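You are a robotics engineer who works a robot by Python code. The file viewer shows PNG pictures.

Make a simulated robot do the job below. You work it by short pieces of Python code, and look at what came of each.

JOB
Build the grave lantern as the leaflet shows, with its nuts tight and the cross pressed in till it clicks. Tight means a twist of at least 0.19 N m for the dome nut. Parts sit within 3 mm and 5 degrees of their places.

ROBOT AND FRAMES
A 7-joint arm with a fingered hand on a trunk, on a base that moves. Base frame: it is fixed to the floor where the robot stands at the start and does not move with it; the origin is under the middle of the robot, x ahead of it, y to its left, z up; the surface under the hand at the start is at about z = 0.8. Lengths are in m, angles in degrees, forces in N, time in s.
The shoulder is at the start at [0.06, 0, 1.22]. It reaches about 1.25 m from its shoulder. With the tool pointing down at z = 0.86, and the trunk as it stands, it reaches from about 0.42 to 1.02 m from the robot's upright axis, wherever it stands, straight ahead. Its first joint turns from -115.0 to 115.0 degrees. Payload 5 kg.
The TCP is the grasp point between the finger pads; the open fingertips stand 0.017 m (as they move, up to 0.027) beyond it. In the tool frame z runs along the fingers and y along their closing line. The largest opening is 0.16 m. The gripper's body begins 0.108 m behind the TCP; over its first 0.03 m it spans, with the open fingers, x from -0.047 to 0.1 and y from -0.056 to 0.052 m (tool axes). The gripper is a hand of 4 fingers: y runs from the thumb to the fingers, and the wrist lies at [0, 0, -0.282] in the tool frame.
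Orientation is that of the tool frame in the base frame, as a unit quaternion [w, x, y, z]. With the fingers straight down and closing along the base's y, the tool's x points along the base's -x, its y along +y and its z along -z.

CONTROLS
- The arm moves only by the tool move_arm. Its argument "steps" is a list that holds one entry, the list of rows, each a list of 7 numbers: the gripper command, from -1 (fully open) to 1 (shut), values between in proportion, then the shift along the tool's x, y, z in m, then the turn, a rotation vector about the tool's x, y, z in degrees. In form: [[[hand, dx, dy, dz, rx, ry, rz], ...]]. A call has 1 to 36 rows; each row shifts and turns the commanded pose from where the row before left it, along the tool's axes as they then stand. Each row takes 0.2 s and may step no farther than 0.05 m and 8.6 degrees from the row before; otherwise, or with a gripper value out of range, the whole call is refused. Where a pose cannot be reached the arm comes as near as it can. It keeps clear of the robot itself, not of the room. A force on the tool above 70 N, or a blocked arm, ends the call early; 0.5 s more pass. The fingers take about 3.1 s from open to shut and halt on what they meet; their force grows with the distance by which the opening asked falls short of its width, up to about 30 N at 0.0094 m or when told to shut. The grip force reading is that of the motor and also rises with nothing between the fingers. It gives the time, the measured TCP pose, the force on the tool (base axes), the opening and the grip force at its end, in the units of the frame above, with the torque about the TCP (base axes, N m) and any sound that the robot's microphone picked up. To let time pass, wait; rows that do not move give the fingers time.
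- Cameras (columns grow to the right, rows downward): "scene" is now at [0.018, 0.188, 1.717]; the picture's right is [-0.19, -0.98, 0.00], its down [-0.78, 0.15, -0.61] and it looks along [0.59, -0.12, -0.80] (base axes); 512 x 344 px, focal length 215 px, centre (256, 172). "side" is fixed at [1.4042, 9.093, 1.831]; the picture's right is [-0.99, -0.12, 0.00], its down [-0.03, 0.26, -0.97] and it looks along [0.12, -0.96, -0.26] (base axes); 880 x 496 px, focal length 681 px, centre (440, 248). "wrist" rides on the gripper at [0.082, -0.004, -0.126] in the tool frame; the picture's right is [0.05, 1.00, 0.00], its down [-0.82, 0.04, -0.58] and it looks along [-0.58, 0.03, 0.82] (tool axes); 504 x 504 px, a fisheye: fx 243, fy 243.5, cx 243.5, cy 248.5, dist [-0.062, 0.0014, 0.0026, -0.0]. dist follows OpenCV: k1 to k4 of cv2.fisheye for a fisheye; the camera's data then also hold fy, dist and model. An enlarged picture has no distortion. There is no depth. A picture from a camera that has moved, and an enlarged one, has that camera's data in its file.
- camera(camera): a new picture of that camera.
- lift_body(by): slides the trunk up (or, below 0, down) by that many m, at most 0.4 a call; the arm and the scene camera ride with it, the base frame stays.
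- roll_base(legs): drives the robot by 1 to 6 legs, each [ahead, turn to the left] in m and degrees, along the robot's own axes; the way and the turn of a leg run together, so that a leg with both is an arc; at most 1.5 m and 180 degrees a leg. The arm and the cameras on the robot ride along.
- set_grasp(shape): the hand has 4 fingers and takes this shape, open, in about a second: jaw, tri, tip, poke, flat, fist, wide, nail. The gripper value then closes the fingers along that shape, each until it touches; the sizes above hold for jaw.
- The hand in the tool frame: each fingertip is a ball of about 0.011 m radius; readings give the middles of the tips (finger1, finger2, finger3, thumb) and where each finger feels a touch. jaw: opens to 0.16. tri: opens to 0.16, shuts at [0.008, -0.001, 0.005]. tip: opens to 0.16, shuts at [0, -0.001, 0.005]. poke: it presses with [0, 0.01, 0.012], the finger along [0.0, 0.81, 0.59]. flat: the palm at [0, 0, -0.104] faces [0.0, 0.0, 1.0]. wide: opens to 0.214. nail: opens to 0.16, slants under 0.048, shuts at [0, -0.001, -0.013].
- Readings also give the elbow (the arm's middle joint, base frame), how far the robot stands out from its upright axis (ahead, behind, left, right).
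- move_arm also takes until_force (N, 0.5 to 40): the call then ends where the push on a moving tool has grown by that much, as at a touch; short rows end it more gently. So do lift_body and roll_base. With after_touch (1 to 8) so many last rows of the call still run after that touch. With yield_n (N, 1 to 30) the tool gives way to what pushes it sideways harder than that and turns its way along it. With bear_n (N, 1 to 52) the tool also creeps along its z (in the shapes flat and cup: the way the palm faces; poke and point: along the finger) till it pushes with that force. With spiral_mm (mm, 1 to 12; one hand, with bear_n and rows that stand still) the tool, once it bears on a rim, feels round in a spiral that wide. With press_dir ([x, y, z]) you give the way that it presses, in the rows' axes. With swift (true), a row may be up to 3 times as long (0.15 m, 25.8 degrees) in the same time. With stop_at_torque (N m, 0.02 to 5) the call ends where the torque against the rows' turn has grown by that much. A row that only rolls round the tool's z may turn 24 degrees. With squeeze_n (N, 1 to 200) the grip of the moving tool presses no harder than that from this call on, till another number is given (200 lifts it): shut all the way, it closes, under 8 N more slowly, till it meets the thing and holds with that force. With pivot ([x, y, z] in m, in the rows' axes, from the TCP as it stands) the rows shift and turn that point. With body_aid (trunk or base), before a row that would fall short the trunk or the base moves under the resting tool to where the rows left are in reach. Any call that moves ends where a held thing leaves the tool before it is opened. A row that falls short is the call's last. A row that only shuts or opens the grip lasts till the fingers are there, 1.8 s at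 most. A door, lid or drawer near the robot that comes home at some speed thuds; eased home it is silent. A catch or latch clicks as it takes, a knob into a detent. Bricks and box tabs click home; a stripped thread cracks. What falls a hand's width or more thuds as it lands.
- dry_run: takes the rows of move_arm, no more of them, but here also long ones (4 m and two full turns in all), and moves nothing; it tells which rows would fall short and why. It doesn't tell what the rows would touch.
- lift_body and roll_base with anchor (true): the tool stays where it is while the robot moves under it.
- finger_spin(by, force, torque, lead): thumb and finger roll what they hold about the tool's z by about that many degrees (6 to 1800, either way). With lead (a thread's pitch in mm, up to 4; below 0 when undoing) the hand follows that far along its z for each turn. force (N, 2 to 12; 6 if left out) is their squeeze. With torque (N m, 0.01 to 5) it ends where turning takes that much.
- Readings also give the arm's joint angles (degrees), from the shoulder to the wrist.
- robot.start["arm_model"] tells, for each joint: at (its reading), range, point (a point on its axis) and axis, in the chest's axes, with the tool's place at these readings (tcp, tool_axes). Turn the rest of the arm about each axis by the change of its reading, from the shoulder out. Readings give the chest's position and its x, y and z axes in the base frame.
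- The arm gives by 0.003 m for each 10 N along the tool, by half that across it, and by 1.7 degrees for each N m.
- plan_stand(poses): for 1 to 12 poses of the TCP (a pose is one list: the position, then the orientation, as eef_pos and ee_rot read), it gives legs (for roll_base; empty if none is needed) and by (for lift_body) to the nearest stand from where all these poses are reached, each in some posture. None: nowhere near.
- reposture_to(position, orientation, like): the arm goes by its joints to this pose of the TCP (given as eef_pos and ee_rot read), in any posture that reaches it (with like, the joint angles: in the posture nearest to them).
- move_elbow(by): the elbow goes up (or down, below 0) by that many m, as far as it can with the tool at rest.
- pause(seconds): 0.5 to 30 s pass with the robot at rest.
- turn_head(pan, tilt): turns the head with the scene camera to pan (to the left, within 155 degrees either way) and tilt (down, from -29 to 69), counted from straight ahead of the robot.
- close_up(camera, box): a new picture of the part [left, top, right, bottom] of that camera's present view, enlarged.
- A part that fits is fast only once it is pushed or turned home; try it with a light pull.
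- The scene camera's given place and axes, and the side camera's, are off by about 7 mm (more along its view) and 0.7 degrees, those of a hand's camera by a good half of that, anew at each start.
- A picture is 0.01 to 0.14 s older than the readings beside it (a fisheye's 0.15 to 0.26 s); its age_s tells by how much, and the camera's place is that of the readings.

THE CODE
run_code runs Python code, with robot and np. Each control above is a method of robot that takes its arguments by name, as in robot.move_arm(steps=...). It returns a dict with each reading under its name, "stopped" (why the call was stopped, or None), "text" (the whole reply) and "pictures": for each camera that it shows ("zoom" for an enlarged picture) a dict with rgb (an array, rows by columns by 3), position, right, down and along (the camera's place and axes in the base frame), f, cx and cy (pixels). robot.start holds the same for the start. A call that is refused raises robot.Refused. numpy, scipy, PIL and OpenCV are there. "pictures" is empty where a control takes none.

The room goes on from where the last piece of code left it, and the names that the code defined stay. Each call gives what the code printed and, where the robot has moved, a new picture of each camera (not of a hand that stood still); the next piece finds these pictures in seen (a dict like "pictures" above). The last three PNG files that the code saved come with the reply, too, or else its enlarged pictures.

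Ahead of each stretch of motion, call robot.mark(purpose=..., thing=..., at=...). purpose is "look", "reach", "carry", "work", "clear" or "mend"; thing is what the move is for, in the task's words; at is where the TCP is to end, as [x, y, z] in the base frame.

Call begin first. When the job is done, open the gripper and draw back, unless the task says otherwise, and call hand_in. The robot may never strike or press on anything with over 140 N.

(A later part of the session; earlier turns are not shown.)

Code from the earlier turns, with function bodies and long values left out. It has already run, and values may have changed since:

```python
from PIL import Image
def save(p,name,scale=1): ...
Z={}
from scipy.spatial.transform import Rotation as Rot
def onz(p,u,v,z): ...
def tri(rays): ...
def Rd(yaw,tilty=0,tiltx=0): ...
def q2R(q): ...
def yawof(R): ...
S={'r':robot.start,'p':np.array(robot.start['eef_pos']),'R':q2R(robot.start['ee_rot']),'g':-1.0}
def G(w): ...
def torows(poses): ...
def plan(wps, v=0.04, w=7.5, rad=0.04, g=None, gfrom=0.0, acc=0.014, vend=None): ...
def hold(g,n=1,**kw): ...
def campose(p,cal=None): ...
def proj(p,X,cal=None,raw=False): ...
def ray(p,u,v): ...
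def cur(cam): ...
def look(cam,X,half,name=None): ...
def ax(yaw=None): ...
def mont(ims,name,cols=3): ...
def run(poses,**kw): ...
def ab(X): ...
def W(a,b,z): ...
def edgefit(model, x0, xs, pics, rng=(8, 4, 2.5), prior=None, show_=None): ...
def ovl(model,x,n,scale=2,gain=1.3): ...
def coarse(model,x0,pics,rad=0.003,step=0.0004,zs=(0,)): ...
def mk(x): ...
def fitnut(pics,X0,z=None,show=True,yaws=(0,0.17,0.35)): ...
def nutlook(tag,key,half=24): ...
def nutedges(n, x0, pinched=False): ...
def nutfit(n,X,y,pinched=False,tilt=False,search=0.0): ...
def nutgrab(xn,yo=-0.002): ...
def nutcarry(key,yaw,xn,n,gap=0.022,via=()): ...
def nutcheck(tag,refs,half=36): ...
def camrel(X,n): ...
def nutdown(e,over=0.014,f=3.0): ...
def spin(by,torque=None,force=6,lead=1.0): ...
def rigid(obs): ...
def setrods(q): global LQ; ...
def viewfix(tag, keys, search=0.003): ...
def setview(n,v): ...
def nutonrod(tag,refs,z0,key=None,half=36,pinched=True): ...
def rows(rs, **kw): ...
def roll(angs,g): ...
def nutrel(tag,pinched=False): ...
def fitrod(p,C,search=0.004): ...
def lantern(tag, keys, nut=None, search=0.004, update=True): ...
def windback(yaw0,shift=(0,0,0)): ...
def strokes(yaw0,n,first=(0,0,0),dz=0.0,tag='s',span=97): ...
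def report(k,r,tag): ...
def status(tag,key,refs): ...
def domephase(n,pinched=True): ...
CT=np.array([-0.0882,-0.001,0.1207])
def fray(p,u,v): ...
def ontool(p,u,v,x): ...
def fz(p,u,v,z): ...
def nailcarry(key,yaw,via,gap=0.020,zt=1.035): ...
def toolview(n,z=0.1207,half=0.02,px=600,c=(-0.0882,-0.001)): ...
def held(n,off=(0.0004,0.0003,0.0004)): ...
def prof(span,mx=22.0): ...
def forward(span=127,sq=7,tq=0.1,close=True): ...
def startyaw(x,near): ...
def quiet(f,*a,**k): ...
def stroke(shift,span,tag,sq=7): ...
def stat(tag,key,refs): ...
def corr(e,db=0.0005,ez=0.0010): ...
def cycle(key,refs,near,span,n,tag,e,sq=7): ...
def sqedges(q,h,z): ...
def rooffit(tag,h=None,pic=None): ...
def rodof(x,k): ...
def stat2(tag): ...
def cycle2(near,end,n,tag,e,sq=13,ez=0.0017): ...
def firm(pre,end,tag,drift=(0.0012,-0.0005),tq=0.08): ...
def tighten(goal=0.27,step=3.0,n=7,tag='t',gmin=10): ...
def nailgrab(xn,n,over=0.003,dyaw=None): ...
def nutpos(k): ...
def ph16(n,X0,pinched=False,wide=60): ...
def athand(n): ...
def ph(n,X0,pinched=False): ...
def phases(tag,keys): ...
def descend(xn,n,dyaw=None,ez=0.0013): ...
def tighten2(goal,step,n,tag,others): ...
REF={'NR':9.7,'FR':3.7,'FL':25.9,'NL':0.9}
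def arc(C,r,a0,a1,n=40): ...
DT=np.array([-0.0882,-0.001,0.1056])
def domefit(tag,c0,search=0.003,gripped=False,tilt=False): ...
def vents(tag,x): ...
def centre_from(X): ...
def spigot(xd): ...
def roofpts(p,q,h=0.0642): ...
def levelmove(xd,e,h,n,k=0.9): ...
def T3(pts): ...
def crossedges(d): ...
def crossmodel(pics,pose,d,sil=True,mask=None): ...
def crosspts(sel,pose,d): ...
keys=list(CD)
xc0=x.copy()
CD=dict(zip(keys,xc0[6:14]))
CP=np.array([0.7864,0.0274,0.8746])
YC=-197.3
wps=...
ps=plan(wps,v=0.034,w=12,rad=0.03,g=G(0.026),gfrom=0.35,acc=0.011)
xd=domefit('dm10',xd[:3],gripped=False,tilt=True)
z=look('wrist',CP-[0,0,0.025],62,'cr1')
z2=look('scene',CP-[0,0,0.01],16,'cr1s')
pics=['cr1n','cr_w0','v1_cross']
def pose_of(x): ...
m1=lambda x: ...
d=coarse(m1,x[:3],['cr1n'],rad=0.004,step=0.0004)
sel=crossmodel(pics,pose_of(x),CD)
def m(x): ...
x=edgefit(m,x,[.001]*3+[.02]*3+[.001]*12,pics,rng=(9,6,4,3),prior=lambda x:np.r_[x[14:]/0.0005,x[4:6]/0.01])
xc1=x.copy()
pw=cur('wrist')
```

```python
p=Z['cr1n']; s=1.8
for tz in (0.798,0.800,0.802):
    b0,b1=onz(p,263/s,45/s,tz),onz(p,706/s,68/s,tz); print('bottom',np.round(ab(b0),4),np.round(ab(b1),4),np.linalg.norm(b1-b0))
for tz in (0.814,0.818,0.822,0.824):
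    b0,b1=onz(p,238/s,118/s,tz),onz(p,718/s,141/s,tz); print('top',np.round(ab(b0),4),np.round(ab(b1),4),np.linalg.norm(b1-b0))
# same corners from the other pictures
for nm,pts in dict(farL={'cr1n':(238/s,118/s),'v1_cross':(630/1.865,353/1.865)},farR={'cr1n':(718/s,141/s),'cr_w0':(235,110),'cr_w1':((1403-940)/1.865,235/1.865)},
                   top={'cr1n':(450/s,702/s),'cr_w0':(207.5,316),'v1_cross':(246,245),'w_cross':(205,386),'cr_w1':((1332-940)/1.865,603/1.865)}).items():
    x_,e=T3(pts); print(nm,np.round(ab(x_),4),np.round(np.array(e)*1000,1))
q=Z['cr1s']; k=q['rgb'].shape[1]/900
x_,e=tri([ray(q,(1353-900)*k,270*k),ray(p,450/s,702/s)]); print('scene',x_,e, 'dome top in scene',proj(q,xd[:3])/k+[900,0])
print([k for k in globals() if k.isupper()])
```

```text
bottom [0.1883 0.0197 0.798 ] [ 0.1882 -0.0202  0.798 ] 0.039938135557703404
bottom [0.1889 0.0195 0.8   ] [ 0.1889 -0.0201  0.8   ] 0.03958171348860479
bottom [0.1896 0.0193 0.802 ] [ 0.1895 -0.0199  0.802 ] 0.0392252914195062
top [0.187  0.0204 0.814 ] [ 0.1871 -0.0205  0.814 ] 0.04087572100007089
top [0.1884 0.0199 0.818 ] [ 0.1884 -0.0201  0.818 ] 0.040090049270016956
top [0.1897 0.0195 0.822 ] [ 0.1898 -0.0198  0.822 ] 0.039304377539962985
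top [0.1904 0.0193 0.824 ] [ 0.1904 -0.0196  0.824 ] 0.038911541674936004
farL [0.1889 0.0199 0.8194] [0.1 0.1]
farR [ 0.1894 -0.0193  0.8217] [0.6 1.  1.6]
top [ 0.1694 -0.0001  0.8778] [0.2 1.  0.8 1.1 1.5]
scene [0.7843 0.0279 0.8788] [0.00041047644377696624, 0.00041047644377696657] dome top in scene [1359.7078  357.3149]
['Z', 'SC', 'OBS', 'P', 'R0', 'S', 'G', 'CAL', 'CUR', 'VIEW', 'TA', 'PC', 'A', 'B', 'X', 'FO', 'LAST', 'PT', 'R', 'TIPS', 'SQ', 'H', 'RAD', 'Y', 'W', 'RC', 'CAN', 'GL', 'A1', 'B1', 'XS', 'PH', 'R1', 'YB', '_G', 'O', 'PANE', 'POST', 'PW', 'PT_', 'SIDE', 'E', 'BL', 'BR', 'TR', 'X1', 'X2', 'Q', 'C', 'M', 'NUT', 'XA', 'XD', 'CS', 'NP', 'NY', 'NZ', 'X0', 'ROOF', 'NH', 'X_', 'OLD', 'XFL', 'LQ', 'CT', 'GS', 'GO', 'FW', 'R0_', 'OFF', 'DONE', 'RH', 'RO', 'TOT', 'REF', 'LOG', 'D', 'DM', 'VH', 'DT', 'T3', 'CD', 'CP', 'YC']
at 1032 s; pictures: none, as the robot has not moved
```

```python
print(CT,DT)
k=1.026; CD=dict(zip(keys,xc1[6:14]*k)); CD['ht']=0.0036; CD['ha']=0.0034
o=campose(Z['cr1n'])[0]; CP=o+(xc1[:3]-o)*k; print(CP,ab(CP),CD)
GT=np.array([-0.0882,-0.002,0.1262+0.0007+CD['z1']])   # where the cross's top should be, from the camera
e=q2R(S['r']['ee_rot']).apply(camrel(CP,'cr1n')-GT); print(e*1000)
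robot.mark(purpose='reach',thing='cross',at=[float(v) for v in np.array(S['r']['eef_pos'])+e])
p0=S['p'].copy(); ps=[(p0+np.r_[e[:2]*min(1,f*1.6),e[2]*f],S['R'],S['g']) for f in(0.15,0.3,0.45,0.6,0.75,0.88,0.97,1,1)]
r=run(ps,until_force=3)
def crossfit(tag,x0,free='t',mask=None,search=0.003,name='a.png',half=48):
    c,Q=x0; look('wrist',c+Q.apply([0,0,-0.03]),half,tag); sel=crossmodel([tag],x0,CD,mask=mask)
    if search:
        c=c+coarse(lambda x:crosspts(sel,(np.array(x[:3]),Q),CD),c,[tag],rad=search,step=0.0004)
    po=lambda x:(np.array(x[:3]),Rot.from_rotvec(x[3:6])*Q if len(x)>3 else Q)
    m=lambda x:crosspts(sel,po(x),CD)
    x=np.r_[c,0,0,0] if free=='all' else c
    x=edgefit(m,x,([.001]*3+[.02]*3)[:len(x)],[tag],rng=(7,4,3))
    ovl(m,x,tag,2.2,1.4).save(name); c,Q=po(x)
    print('cross top',np.round(c,4),'from grip point mm',np.round((camrel(c,tag)-GT)*1000,1),'axis',np.round(np.degrees(Q.apply([0,0,1])[:2]),2),'yaw %.1f'%np.degrees(np.arctan2(*Q.apply([1,0,0])[1::-1])))
    return c,Q
low=lambda n,pts:pts[:,2]<-0.017
XC=crossfit('cr2',(CP,Rot.from_euler('z',-17.3,degrees=True)),mask=low)
```

```text
[-0.0882 -0.001   0.1207] [-0.0882 -0.001   0.1056]
[0.7827 0.028  0.8773] [ 0.1682 -0.0001  0.8773] {'ht': 0.0036, 'hw': np.float64(0.004957722281732173), 'L': np.float64(0.017916918238666677), 'z1': np.float64(-0.015909304967797598), 'z2': np.float64(-0.02465379338178729), 'ha': 0.0034, 'zc': np.float64(-0.05651530551771645), 'rc': np.float64(0.00997380518394429)}
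[ -1.1474   0.1076 -33.8154]
t 1034.1 pos [0.7856, 0.0268, 0.863] yaw 162.62 zax [0.0003 0.002 ] F [0.6, 0.3, -0.2] M [0.03, 0.02, 0.02] w 0.0265 gf 0.0 | err mm [ 0.3 -0.7 -0.2]
edgefit median px 0.29
cross top [0.7832 0.0285 0.8777] from grip point mm [-0.7  1.3  1.3] axis [0. 0.] yaw -17.3
at 1034 s; pictures: scene, wrist, side, a.png
```

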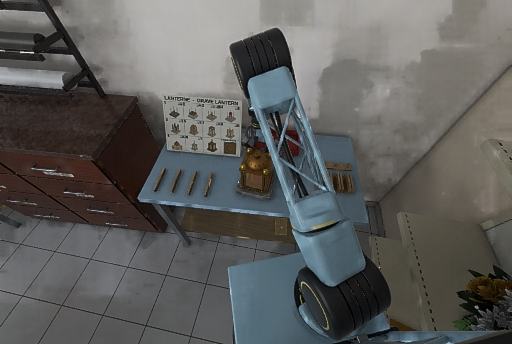

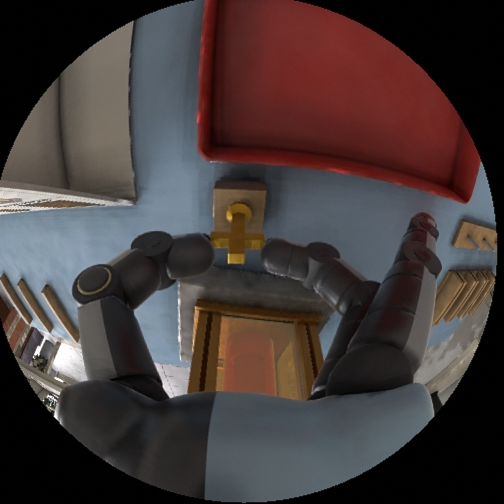

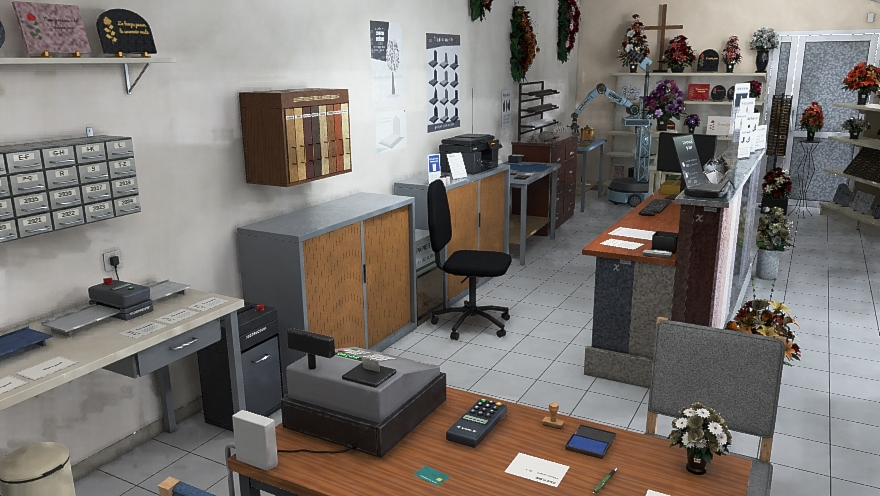

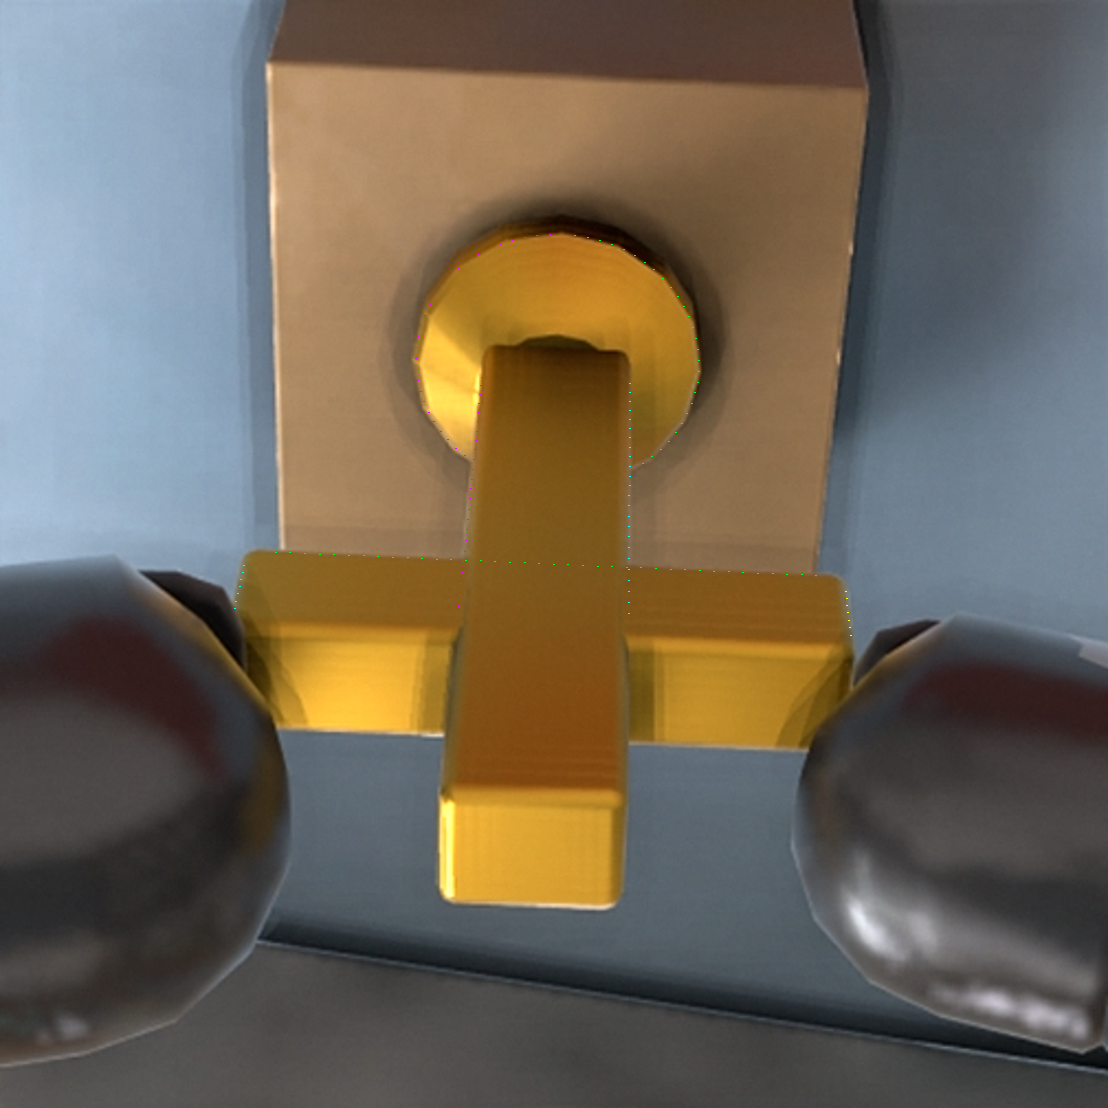

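```python
robot.mark(purpose='reach',thing='cross',at=[0.7856,0.0268,0.8615])
r=rows([[S['g'],0,0,0.0015,0,0,0]]+[[1,0,0,0,0,0,0]]*3,squeeze_n=18)
print(r['fingertips'])
XC=crossfit('cr3',XC,free='all',mask=low,search=0.002)
```

```text
t 1035.8 pos [0.7845, 0.0284, 0.8602] yaw 162.62 zax [0.0003 0.002 ] F [-0.9, -0.2, -0.1] M [-0.02, 0.05, 0.02] w 0.0059 gf 17.5 | err mm [-0.8  0.9 -1.5]
   >> mean force: [0.23, 0.47, 1.22]
   >> touch: [-, [-0.0006, 0.0031, -0.0111], -, [-0.0002, -0.0078, -0.0137]]
[[0.0298, 0.1139, -0.0062], [0.0001, 0.0109, -0.0124], [-0.0302, 0.1183, -0.0094], [-0.0002, -0.0172, -0.0152]]
edgefit median px 0.21
cross top [0.7841 0.0279 0.8757] from grip point mm [-0.1  0.3 -0.3] axis [0.08 0.11] yaw -17.2
at 1036 s; pictures: scene, wrist, side, a.png
```

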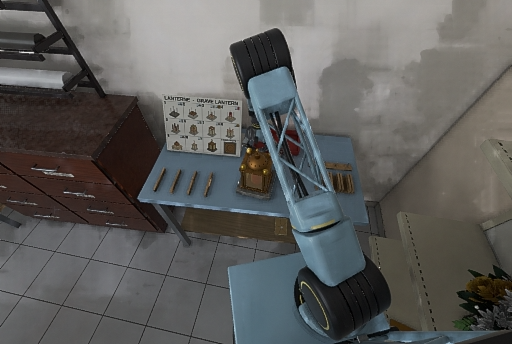

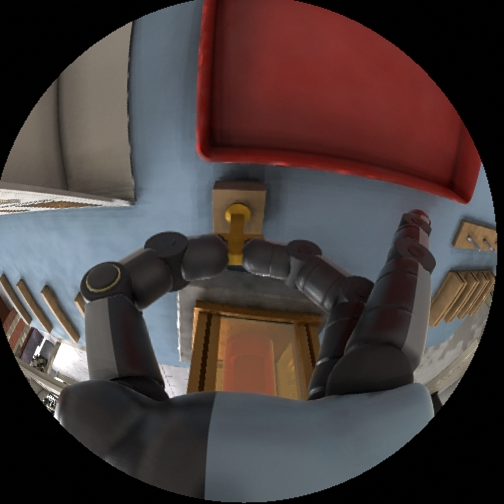

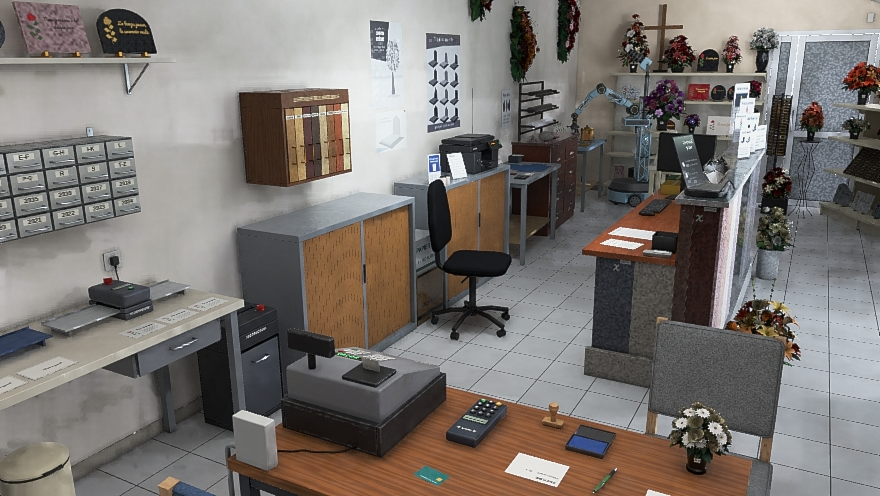

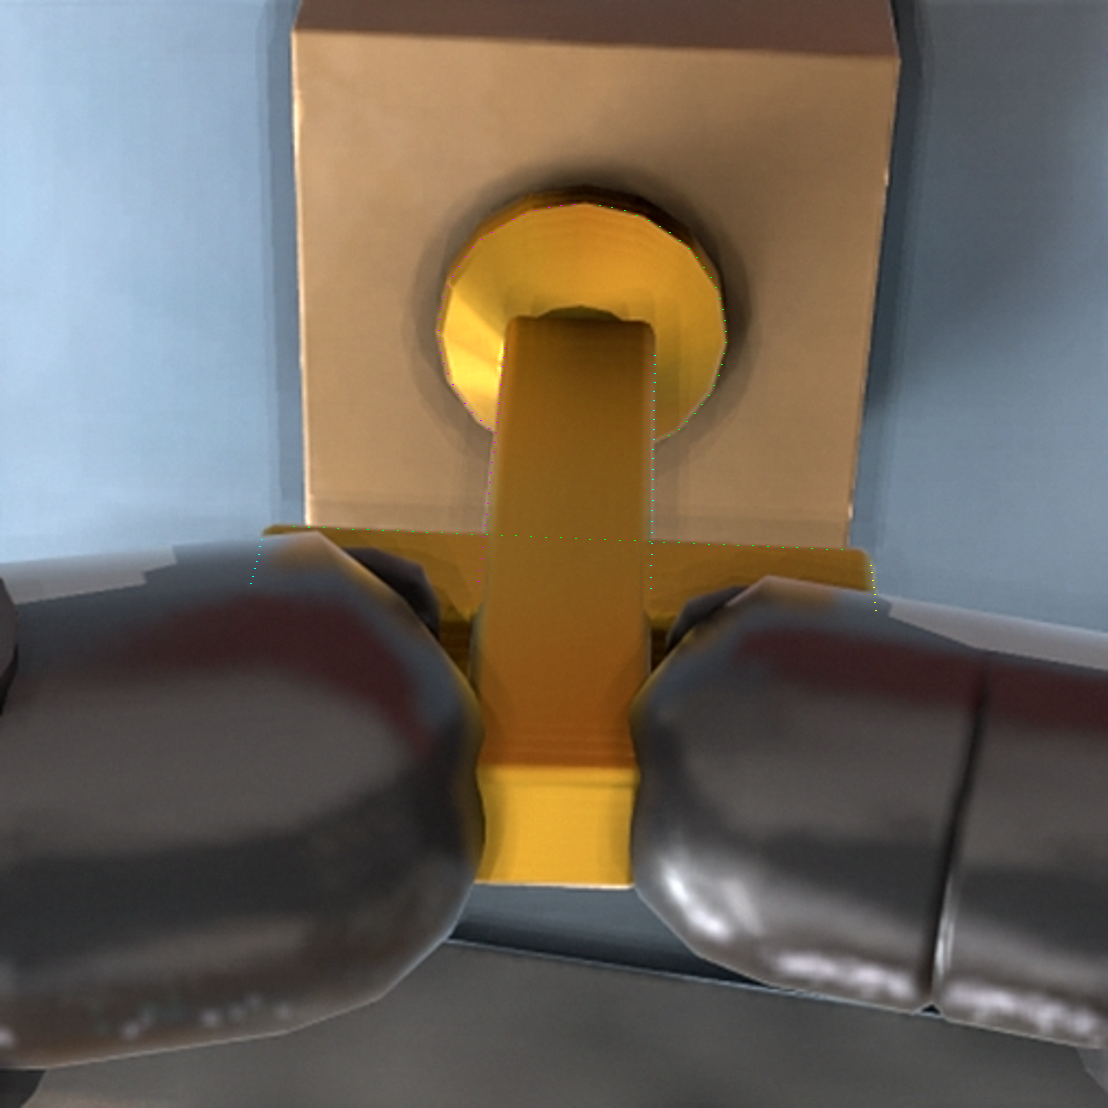

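```python
robot.mark(purpose='carry',thing='cross',at=[0.7845,0.0284,0.890])
def carried(XC,tag):
    # where the held cross is now, from where it was in picture `tag`
    R0q=q2R(Z[tag]['rd']['ee_rot']); R1q=q2R(S['r']['ee_rot']); C1=campose(cur('wrist'))[0]
    return C1+R1q.apply(camrel(XC[0],tag)), R1q*R0q.inv()*XC[1]
p0=S['p'].copy(); ps=[(p0+[0,0,h],S['R'],S['g']) for h in(0.003,0.008,0.014,0.021,0.027,0.030,0.030)]
r=run(ps); print(r['fingertips'])
low=lambda n,pts:pts[:,2]<-0.0235
XC4=crossfit('cr4',carried(XC,'cr3'),free='all',mask=low,search=0.002)
```

```text
t 1037.5 pos [0.7848, 0.026, 0.8916] yaw 162.62 zax [0.0003 0.002 ] F [-0.4, 0.3, -0.2] M [-0.02, 0.01, 0.02] w 0.0049 gf 17.8 | err mm [-0.5 -1.5 -0.1]
   >> touch: [-, [-0.0003, 0.0028, -0.0117], -, [-0.0003, -0.0068, -0.0134]]
[[0.03, 0.102, 0.0013], [0.0001, 0.0109, -0.0124], [-0.0303, 0.0974, 0.0038], [-0.0002, -0.0172, -0.0152]]
edgefit median px 0.22
cross top [0.7835 0.0278 0.9054] from grip point mm [-0.9  0.3  0.8] axis [-0.84 -1.5 ] yaw -17.2
at 1037 s; pictures: scene, wrist, side, a.png
```

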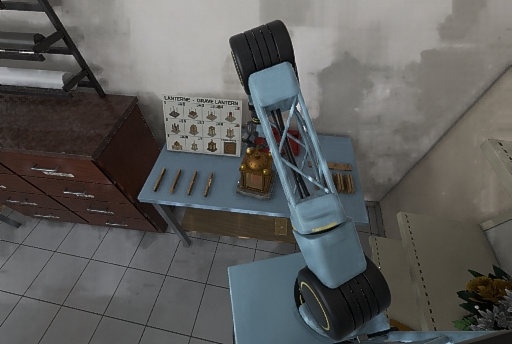

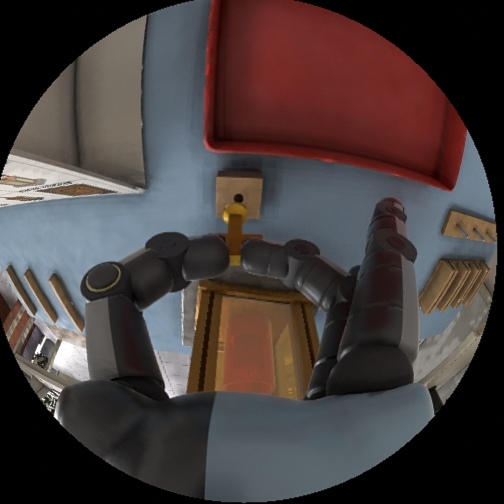

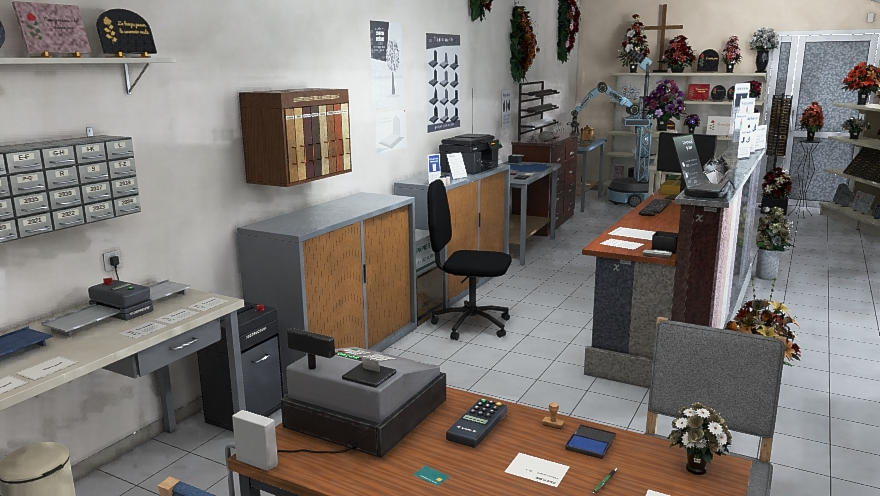

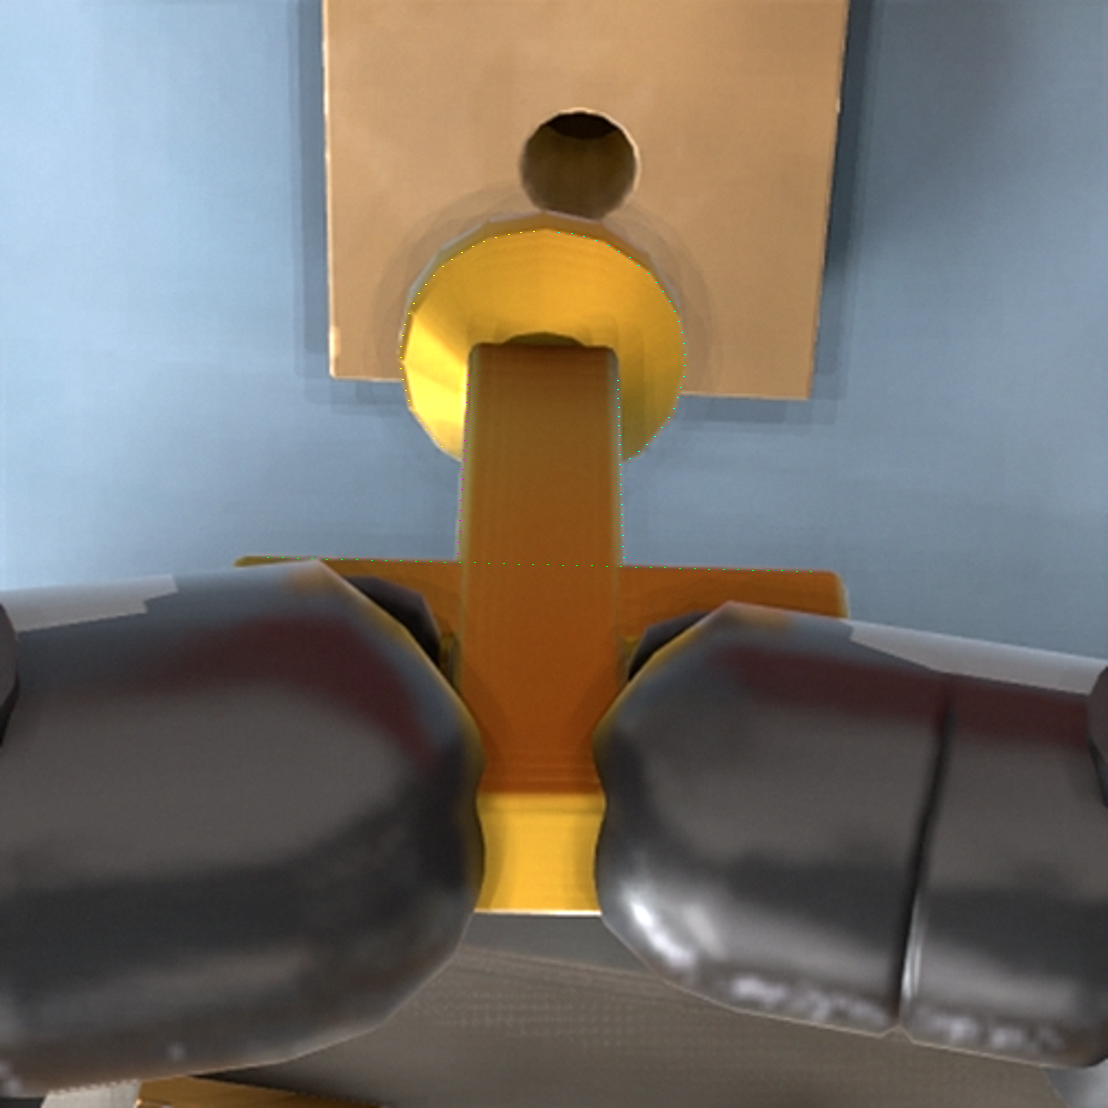

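```python
HOLE=xd[:3].copy(); ZU=-0.0585; ZT=-0.071
Qg=Rot.from_euler('z',-25.5,degrees=True); dQ=Qg*XC4[1].inv()
tcp=np.array(S['r']['eef_pos']); topg=HOLE+[0,0,0.030-ZU]
pg=topg+dQ.apply(tcp-XC4[0]); Rg=dQ*S['R']; print(pg,yawof(Rg))
robot.mark(purpose='carry',thing='cross',at=[float(v) for v in pg])
ps=plan([(np.r_[S['p'][:2],1.07],None),(np.r_[(S['p'][:2]+pg[:2])/2,1.128],Rg),(pg+[0,0,0.018],Rg),(pg,Rg)],v=0.03,rad=0.05,acc=0.007); print(len(ps))
r=run(ps+[ps[-1]]); print(r['fingertips'])
XC5=crossfit('cr5',carried(XC4,'cr4'),free='all',mask=low,search=0.002,name='b.png')
```

```text
[0.6248 0.0584 1.1003] 154.41165926626508
16
t 1041.2 pos [0.6237, 0.0587, 1.0984] yaw 154.72 zax [-0.0241 -0.0253] F [0.5, -0.1, -0.5] M [0.02, 0.01, 0.02] w 0.0049 gf 17.7 | err mm [-1.1  0.3 -1.9]
   >> touch: [-, [-0.0003, 0.0032, -0.0131], -, [-0.0005, -0.007, -0.0143]]
[[0.03, 0.102, 0.0013], [0.0001, 0.0109, -0.0124], [-0.0303, 0.0974, 0.0038], [-0.0002, -0.0172, -0.0152]]
edgefit median px 0.19
cross top [0.626  0.0591 1.115 ] from grip point mm [ 0.2 -0.1 -0.8] axis [ 0.72 -0.13] yaw -25.5
at 1041 s; pictures: scene, wrist, side, b.png
```

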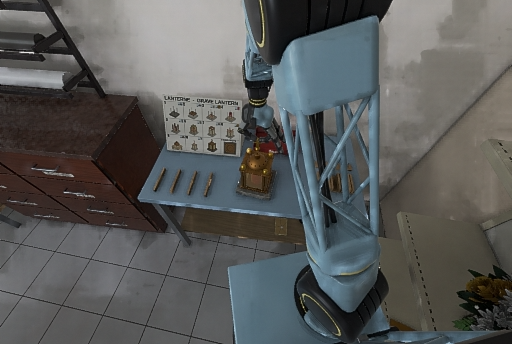

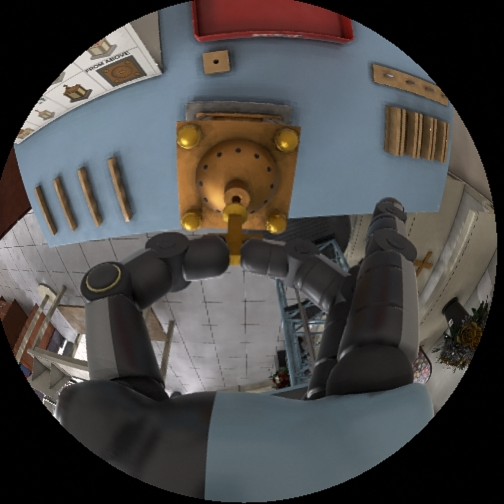

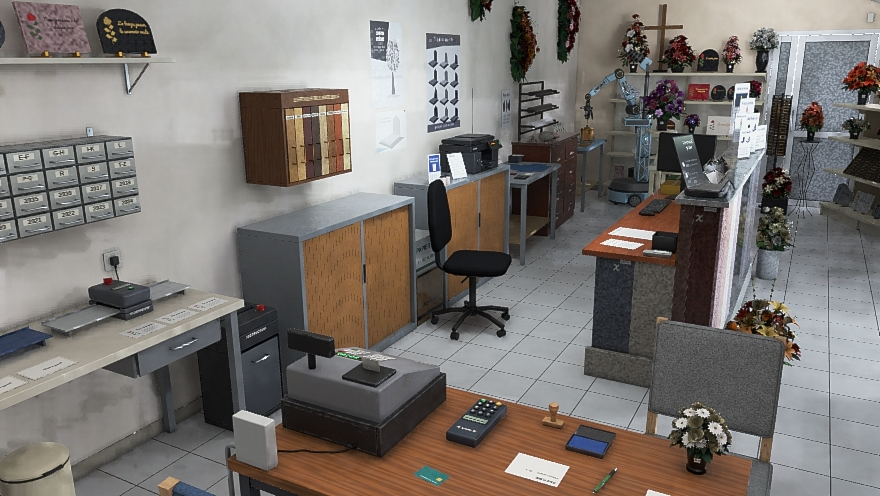

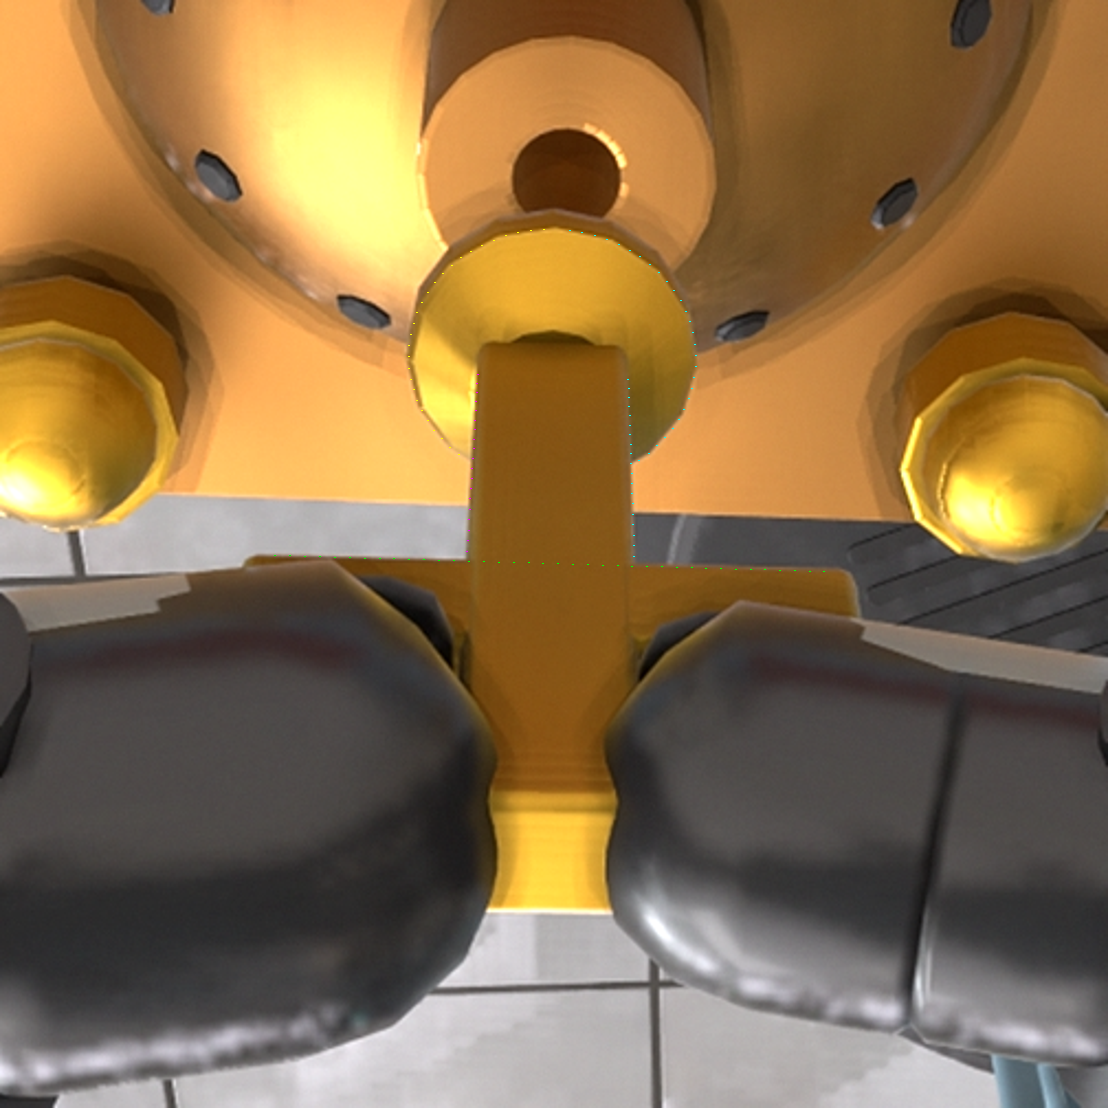

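```python
def neckfit(tag,c0,half=110,bore=True,freez=True,lim=115):
    look('wrist',c0-[0,0,0.03],half*0.62,tag+'w'); az=np.degrees(np.arctan2(*(campose(Z[tag])[0]-c0)[1::-1]))
    def m(x):
        c=np.r_[x[:2],x[2] if len(x)>2 else c0[2]]
        o=[(tag,arc(c,0.012,az-lim,az+lim,50)),(tag+'w',arc(c-[0,0,0.0562],0.0461,az-75,az+75,60)),(tag+'w',arc(c-[0,0,0.0222],0.012,az-50,az+50,15))]
        if bore: o.append((tag,arc(c,0.00433,az-115,az+115,30)))
        return o
    x=np.array(c0,float); x+=coarse(m,x,[tag,tag+'w'],rad=0.003,step=0.0005)
    if not freez: x=x[:2]
    x=edgefit(m,x,[.001]*len(x),[tag,tag+'w'],rng=(6,4,3)); IM[:]=[ovl(m,x,n,1.8,1.1) for n in(tag,tag+'w')]
    return np.r_[x[:2],x[2] if freez else c0[2]]
IM=[]
H5=neckfit('cr5',HOLE); print('bore',H5)
tip=XC5[0]+XC5[1].apply([0,0,ZT]); print('pin tip',tip,'tip-bore mm (lantern a,b)',np.round([(tip-H5)@v*1000 for v in ax(-25.5)],2))
mont(IM,'a.png',2)
X=phases('ph_c5',list(REF)); print(REF)
q=look('scene',HOLE+[0,0,0.035],13,'cr5s'); save(q,'b.png',2)
```

```text
edgefit median px 0.18
bore [0.623  0.0591 1.0245]
pin tip [0.6251 0.0593 1.044 ] tip-bore mm (lantern a,b) [1.83 1.09]
   t 1041.2 frame 0.2 corner angles {'NR': 10.5, 'FR': 4.6, 'FL': 26.5, 'NL': 1.5}
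{'NR': 9.7, 'FR': 3.7, 'FL': 25.9, 'NL': 0.9}
at 1041 s; pictures: a.png, b.png
```

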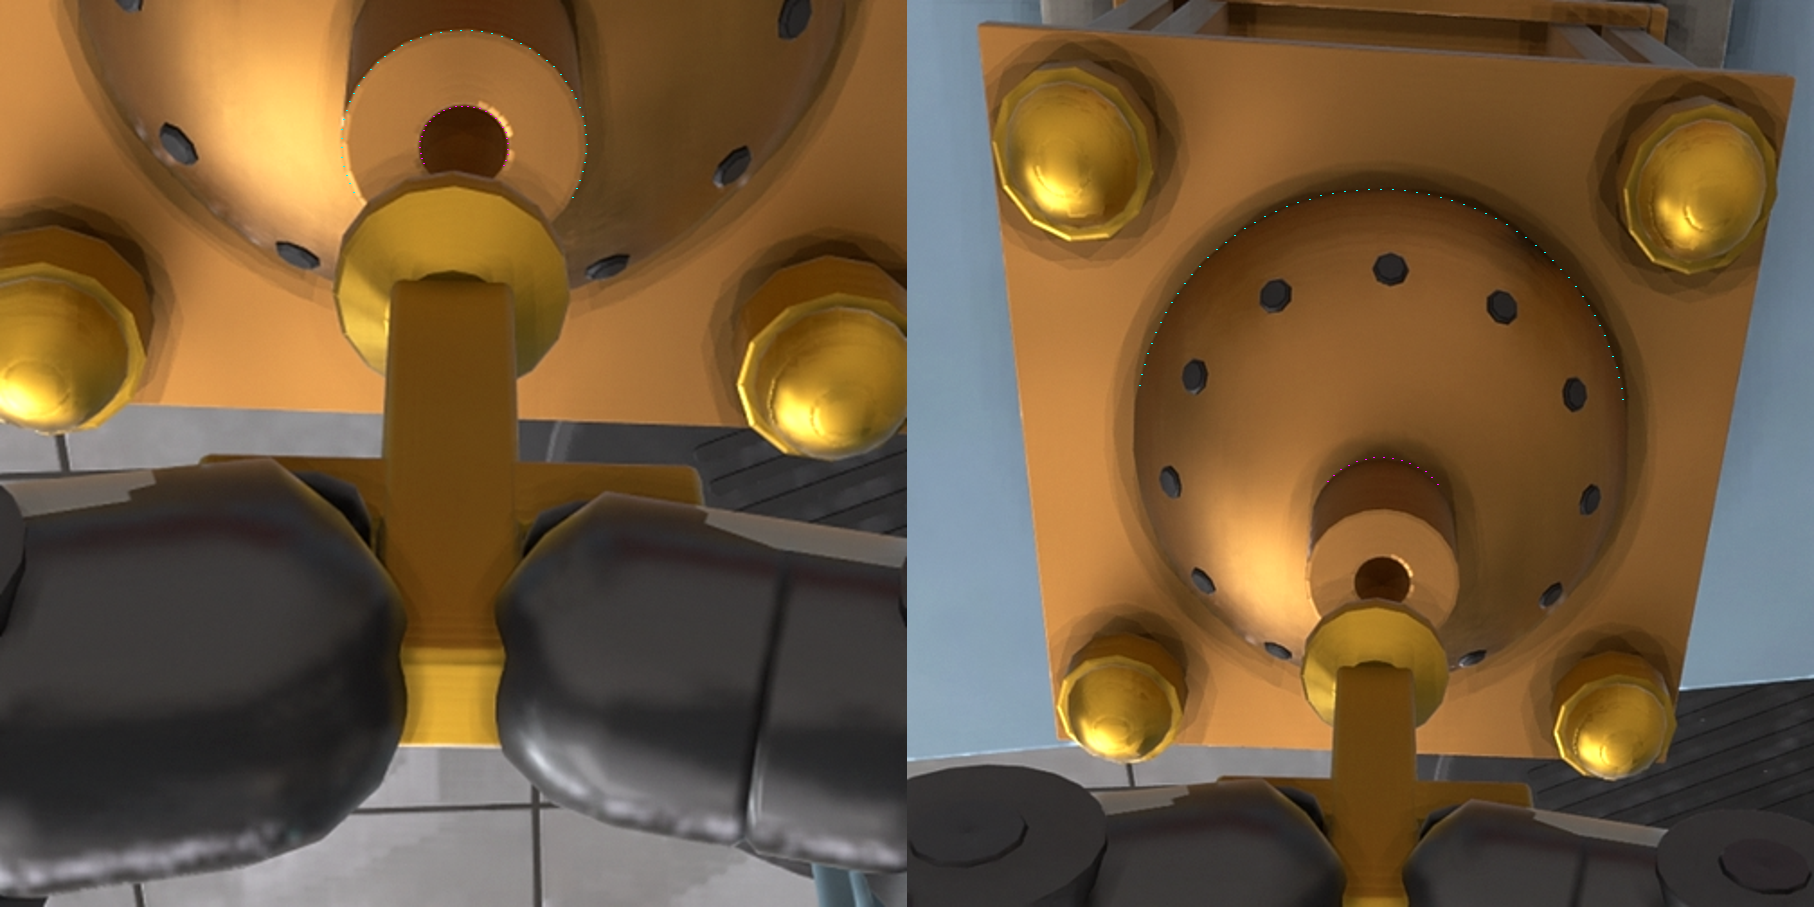

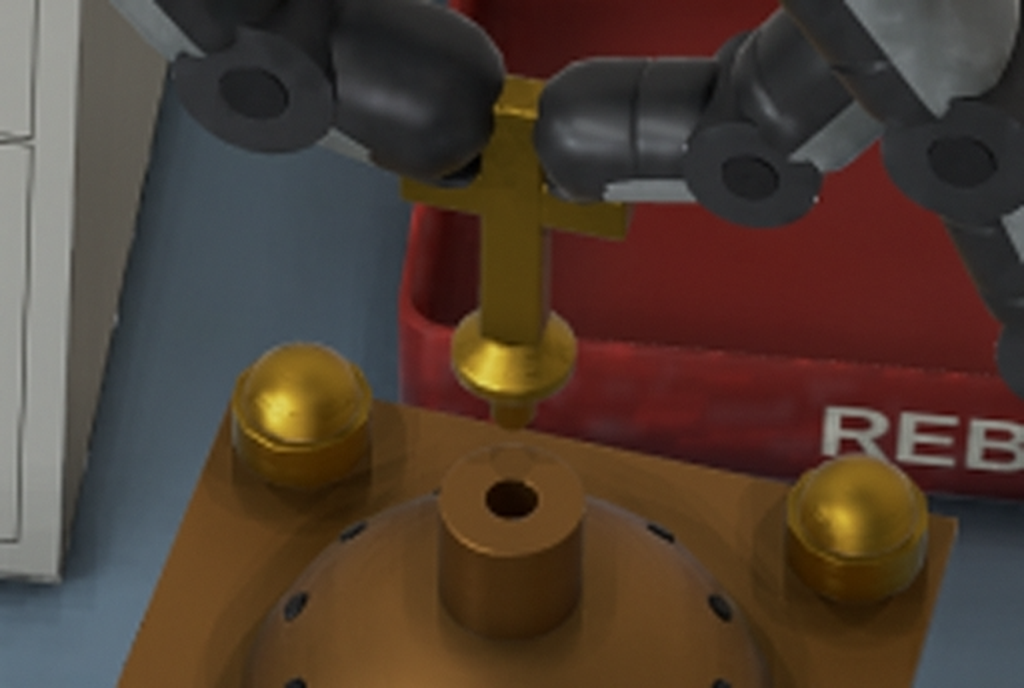

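```python
def duo(stag,wtag,H,XCk,neckarc=(-180,180)):
    q=Z[stag]; q['dp']=0; az=np.degrees(np.arctan2(*(campose(q)[0]-H)[1::-1])); u=np.array(q['right']); v=np.array(q['down'])
    def mn(x):
        c=H+x[0]*u+x[1]*v; return [(stag,arc(c,0.012,az+neckarc[0],az+neckarc[1],60)),(stag,arc(c-[0,0,0.0222],0.012,az-60,az+60,20))]
    g=np.arange(-0.004,0.0041,0.0004); d=coarse(lambda x:mn([0,0]),np.zeros(3),[stag],rad=0.004,step=0.0004)
    xn=edgefit(mn,[d@u,d@v],[.001]*2,[stag],rng=(5,3,2.5)); im=ovl(mn,xn,stag,1.8,1.3); q['dp']=-(xn[0]*u+xn[1]*v)
    col=XCk[0]+XCk[1].apply([0,0,CD['zc']])
    mc=lambda x:[(stag,arc(col+x[0]*u+x[1]*v,0.00995,az+a0,az+a1,25)) for a0,a1 in((-140,-30),(30,140))]
    d=coarse(lambda x:mc([0,0]),np.zeros(3),[stag],rad=0.003,step=0.0003)
    xk=edgefit(mc,[d@u,d@v],[.001]*2,[stag],rng=(4,3,2.5)); IM[:]=[im,ovl(mc,xk,stag,1.8,1.3)]
    c2=col+xk[0]*u+xk[1]*v; o1,o2=campose(Z[wtag])[0],campose(q)[0]; un=lambda d:d/np.linalg.norm(d)
    c,e=tri([(o1,un(col-o1)),(o2,un(c2-o2))]); print('collar: wrist only',np.round([(col-H)@w*1000 for w in ax(-25.5)+(np.array([0,0,1]),)],2),'both',np.round([(c-H)@w*1000 for w in ax(-25.5)+(np.array([0,0,1]),)],2),'miss',np.round(np.array(e)*1000,2))
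    return c
col5=duo('cr5s','cr5',H5,XC5); mont(IM,'a.png',2)
print(camrel(col5,'cr5')*1000, (proj(Z['cr5s'],col5+[0,0,-0.017])*2), proj(Z['cr5s'],col5)*2)
```

```text
edgefit median px 0.42
edgefit median px 0.29
collar: wrist only [ 2.    1.14 33.99] both [ 2.    0.92 33.9 ] miss [0.22 0.22]
[-88.0448  -3.621  166.7782] [510.8743 418.7207] [512.5367 346.1781]
at 1041 s; pictures: a.png
```

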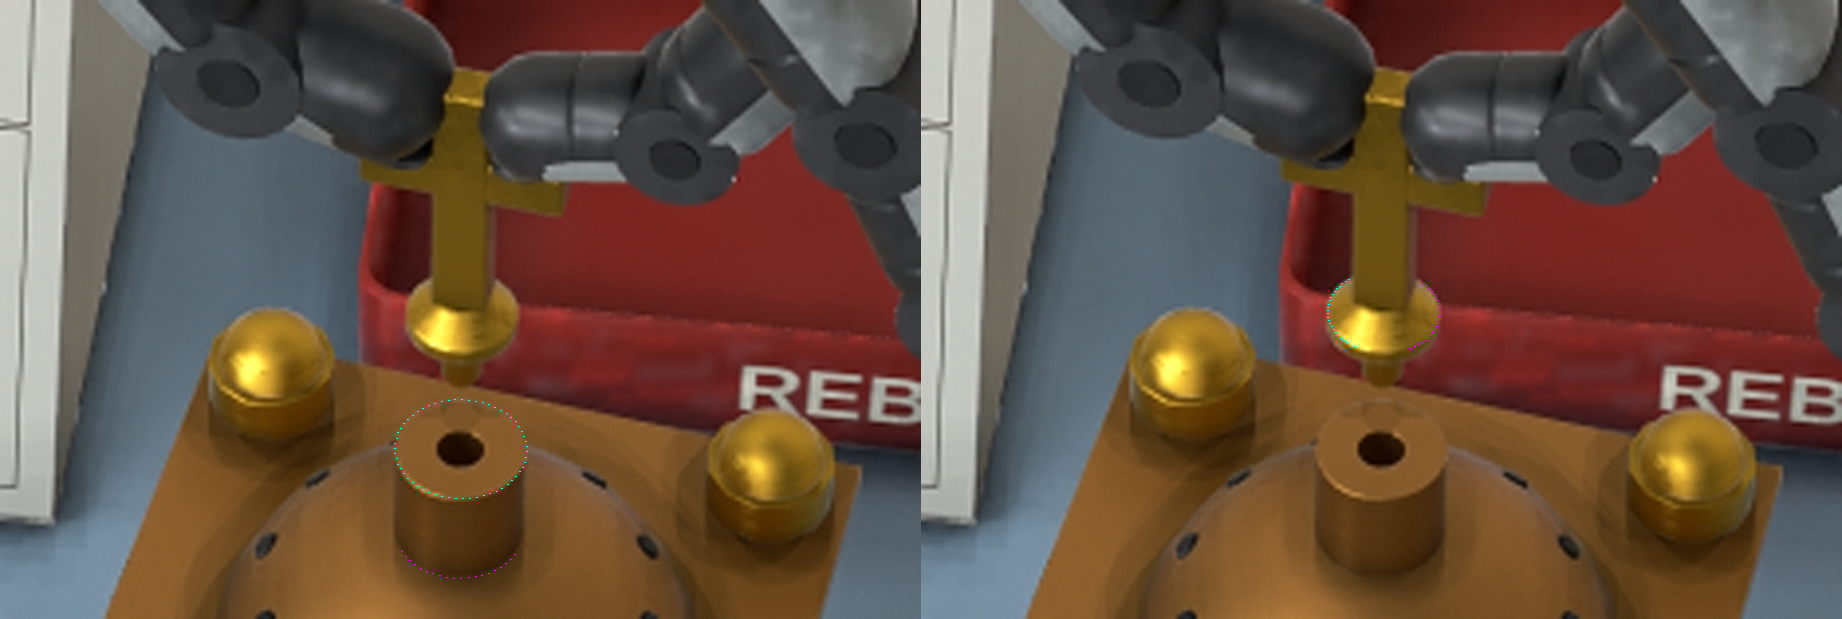

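```python
ZT=CD['zc']-0.017; LA,LB=ax(-25.5)
e=-(0.0018*LA+0.0010*LB)*0.9
robot.mark(purpose='carry',thing='cross',at=[float(v) for v in np.array(S['r']['eef_pos'])+e-[0,0,0.014]])
p0=S['p'].copy(); ps=[(p0+e*min(1,f*1.5)-[0,0,0.0135*f],S['R'],S['g']) for f in(0.25,0.55,0.8,1,1)]
r=run(ps,until_force=2.5)
def gauge(tag,prevX,prevtag,H,bore=False,lim=100):
    Xn=crossfit(tag,carried(prevX,prevtag),free='all',mask=low,search=0.002,name='b.png')
    Hn=neckfit(tag,H,bore=bore,lim=lim); ims=IM[:1]
    tip=Xn[0]+Xn[1].apply([0,0,ZT]); print('bore',np.round(Hn,4),'tip-bore mm',np.round([(tip-Hn)@v*1000 for v in (LA,LB,np.array([0,0,1]))],2))
    q=look('scene',Hn+[0,0,0.025],11,tag+'s'); c=duo(tag+'s',tag,Hn,Xn,neckarc=(-100,100))
    mont(ims+IM[1:],'a.png',2); return Xn,Hn,c
XC6,H6,col6=gauge('cr6',XC5,'cr5',H5,lim=80)
```

```text
t 1042.3 pos [0.6213, 0.0596, 1.0869] yaw 154.72 zax [-0.0241 -0.0253] F [0.2, 0.7, -0.7] M [0.0, 0.02, -0.01] w 0.0049 gf 18.1 | err mm [-1.7  1.3  0.1]
   >> touch: [-, [0.0003, 0.0031, -0.012], -, [0.0005, -0.0078, -0.0138]]
edgefit median px 0.19
cross top [0.6233 0.0599 1.1026] from grip point mm [ 0.1  0.1 -1.2] axis [ 0.81 -0.13] yaw -25.4
edgefit median px 0.22
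bore [0.6235 0.0603 1.0238] tip-bore mm [-1.04 -0.77  5.27]
edgefit median px 0.49
edgefit median px 0.13
collar: wrist only [-0.81 -0.7  22.27] both [-0.43 -0.62 23.  ] miss [0.07 0.07]
at 1042 s; pictures: scene, wrist, side, b.png, a.png
```

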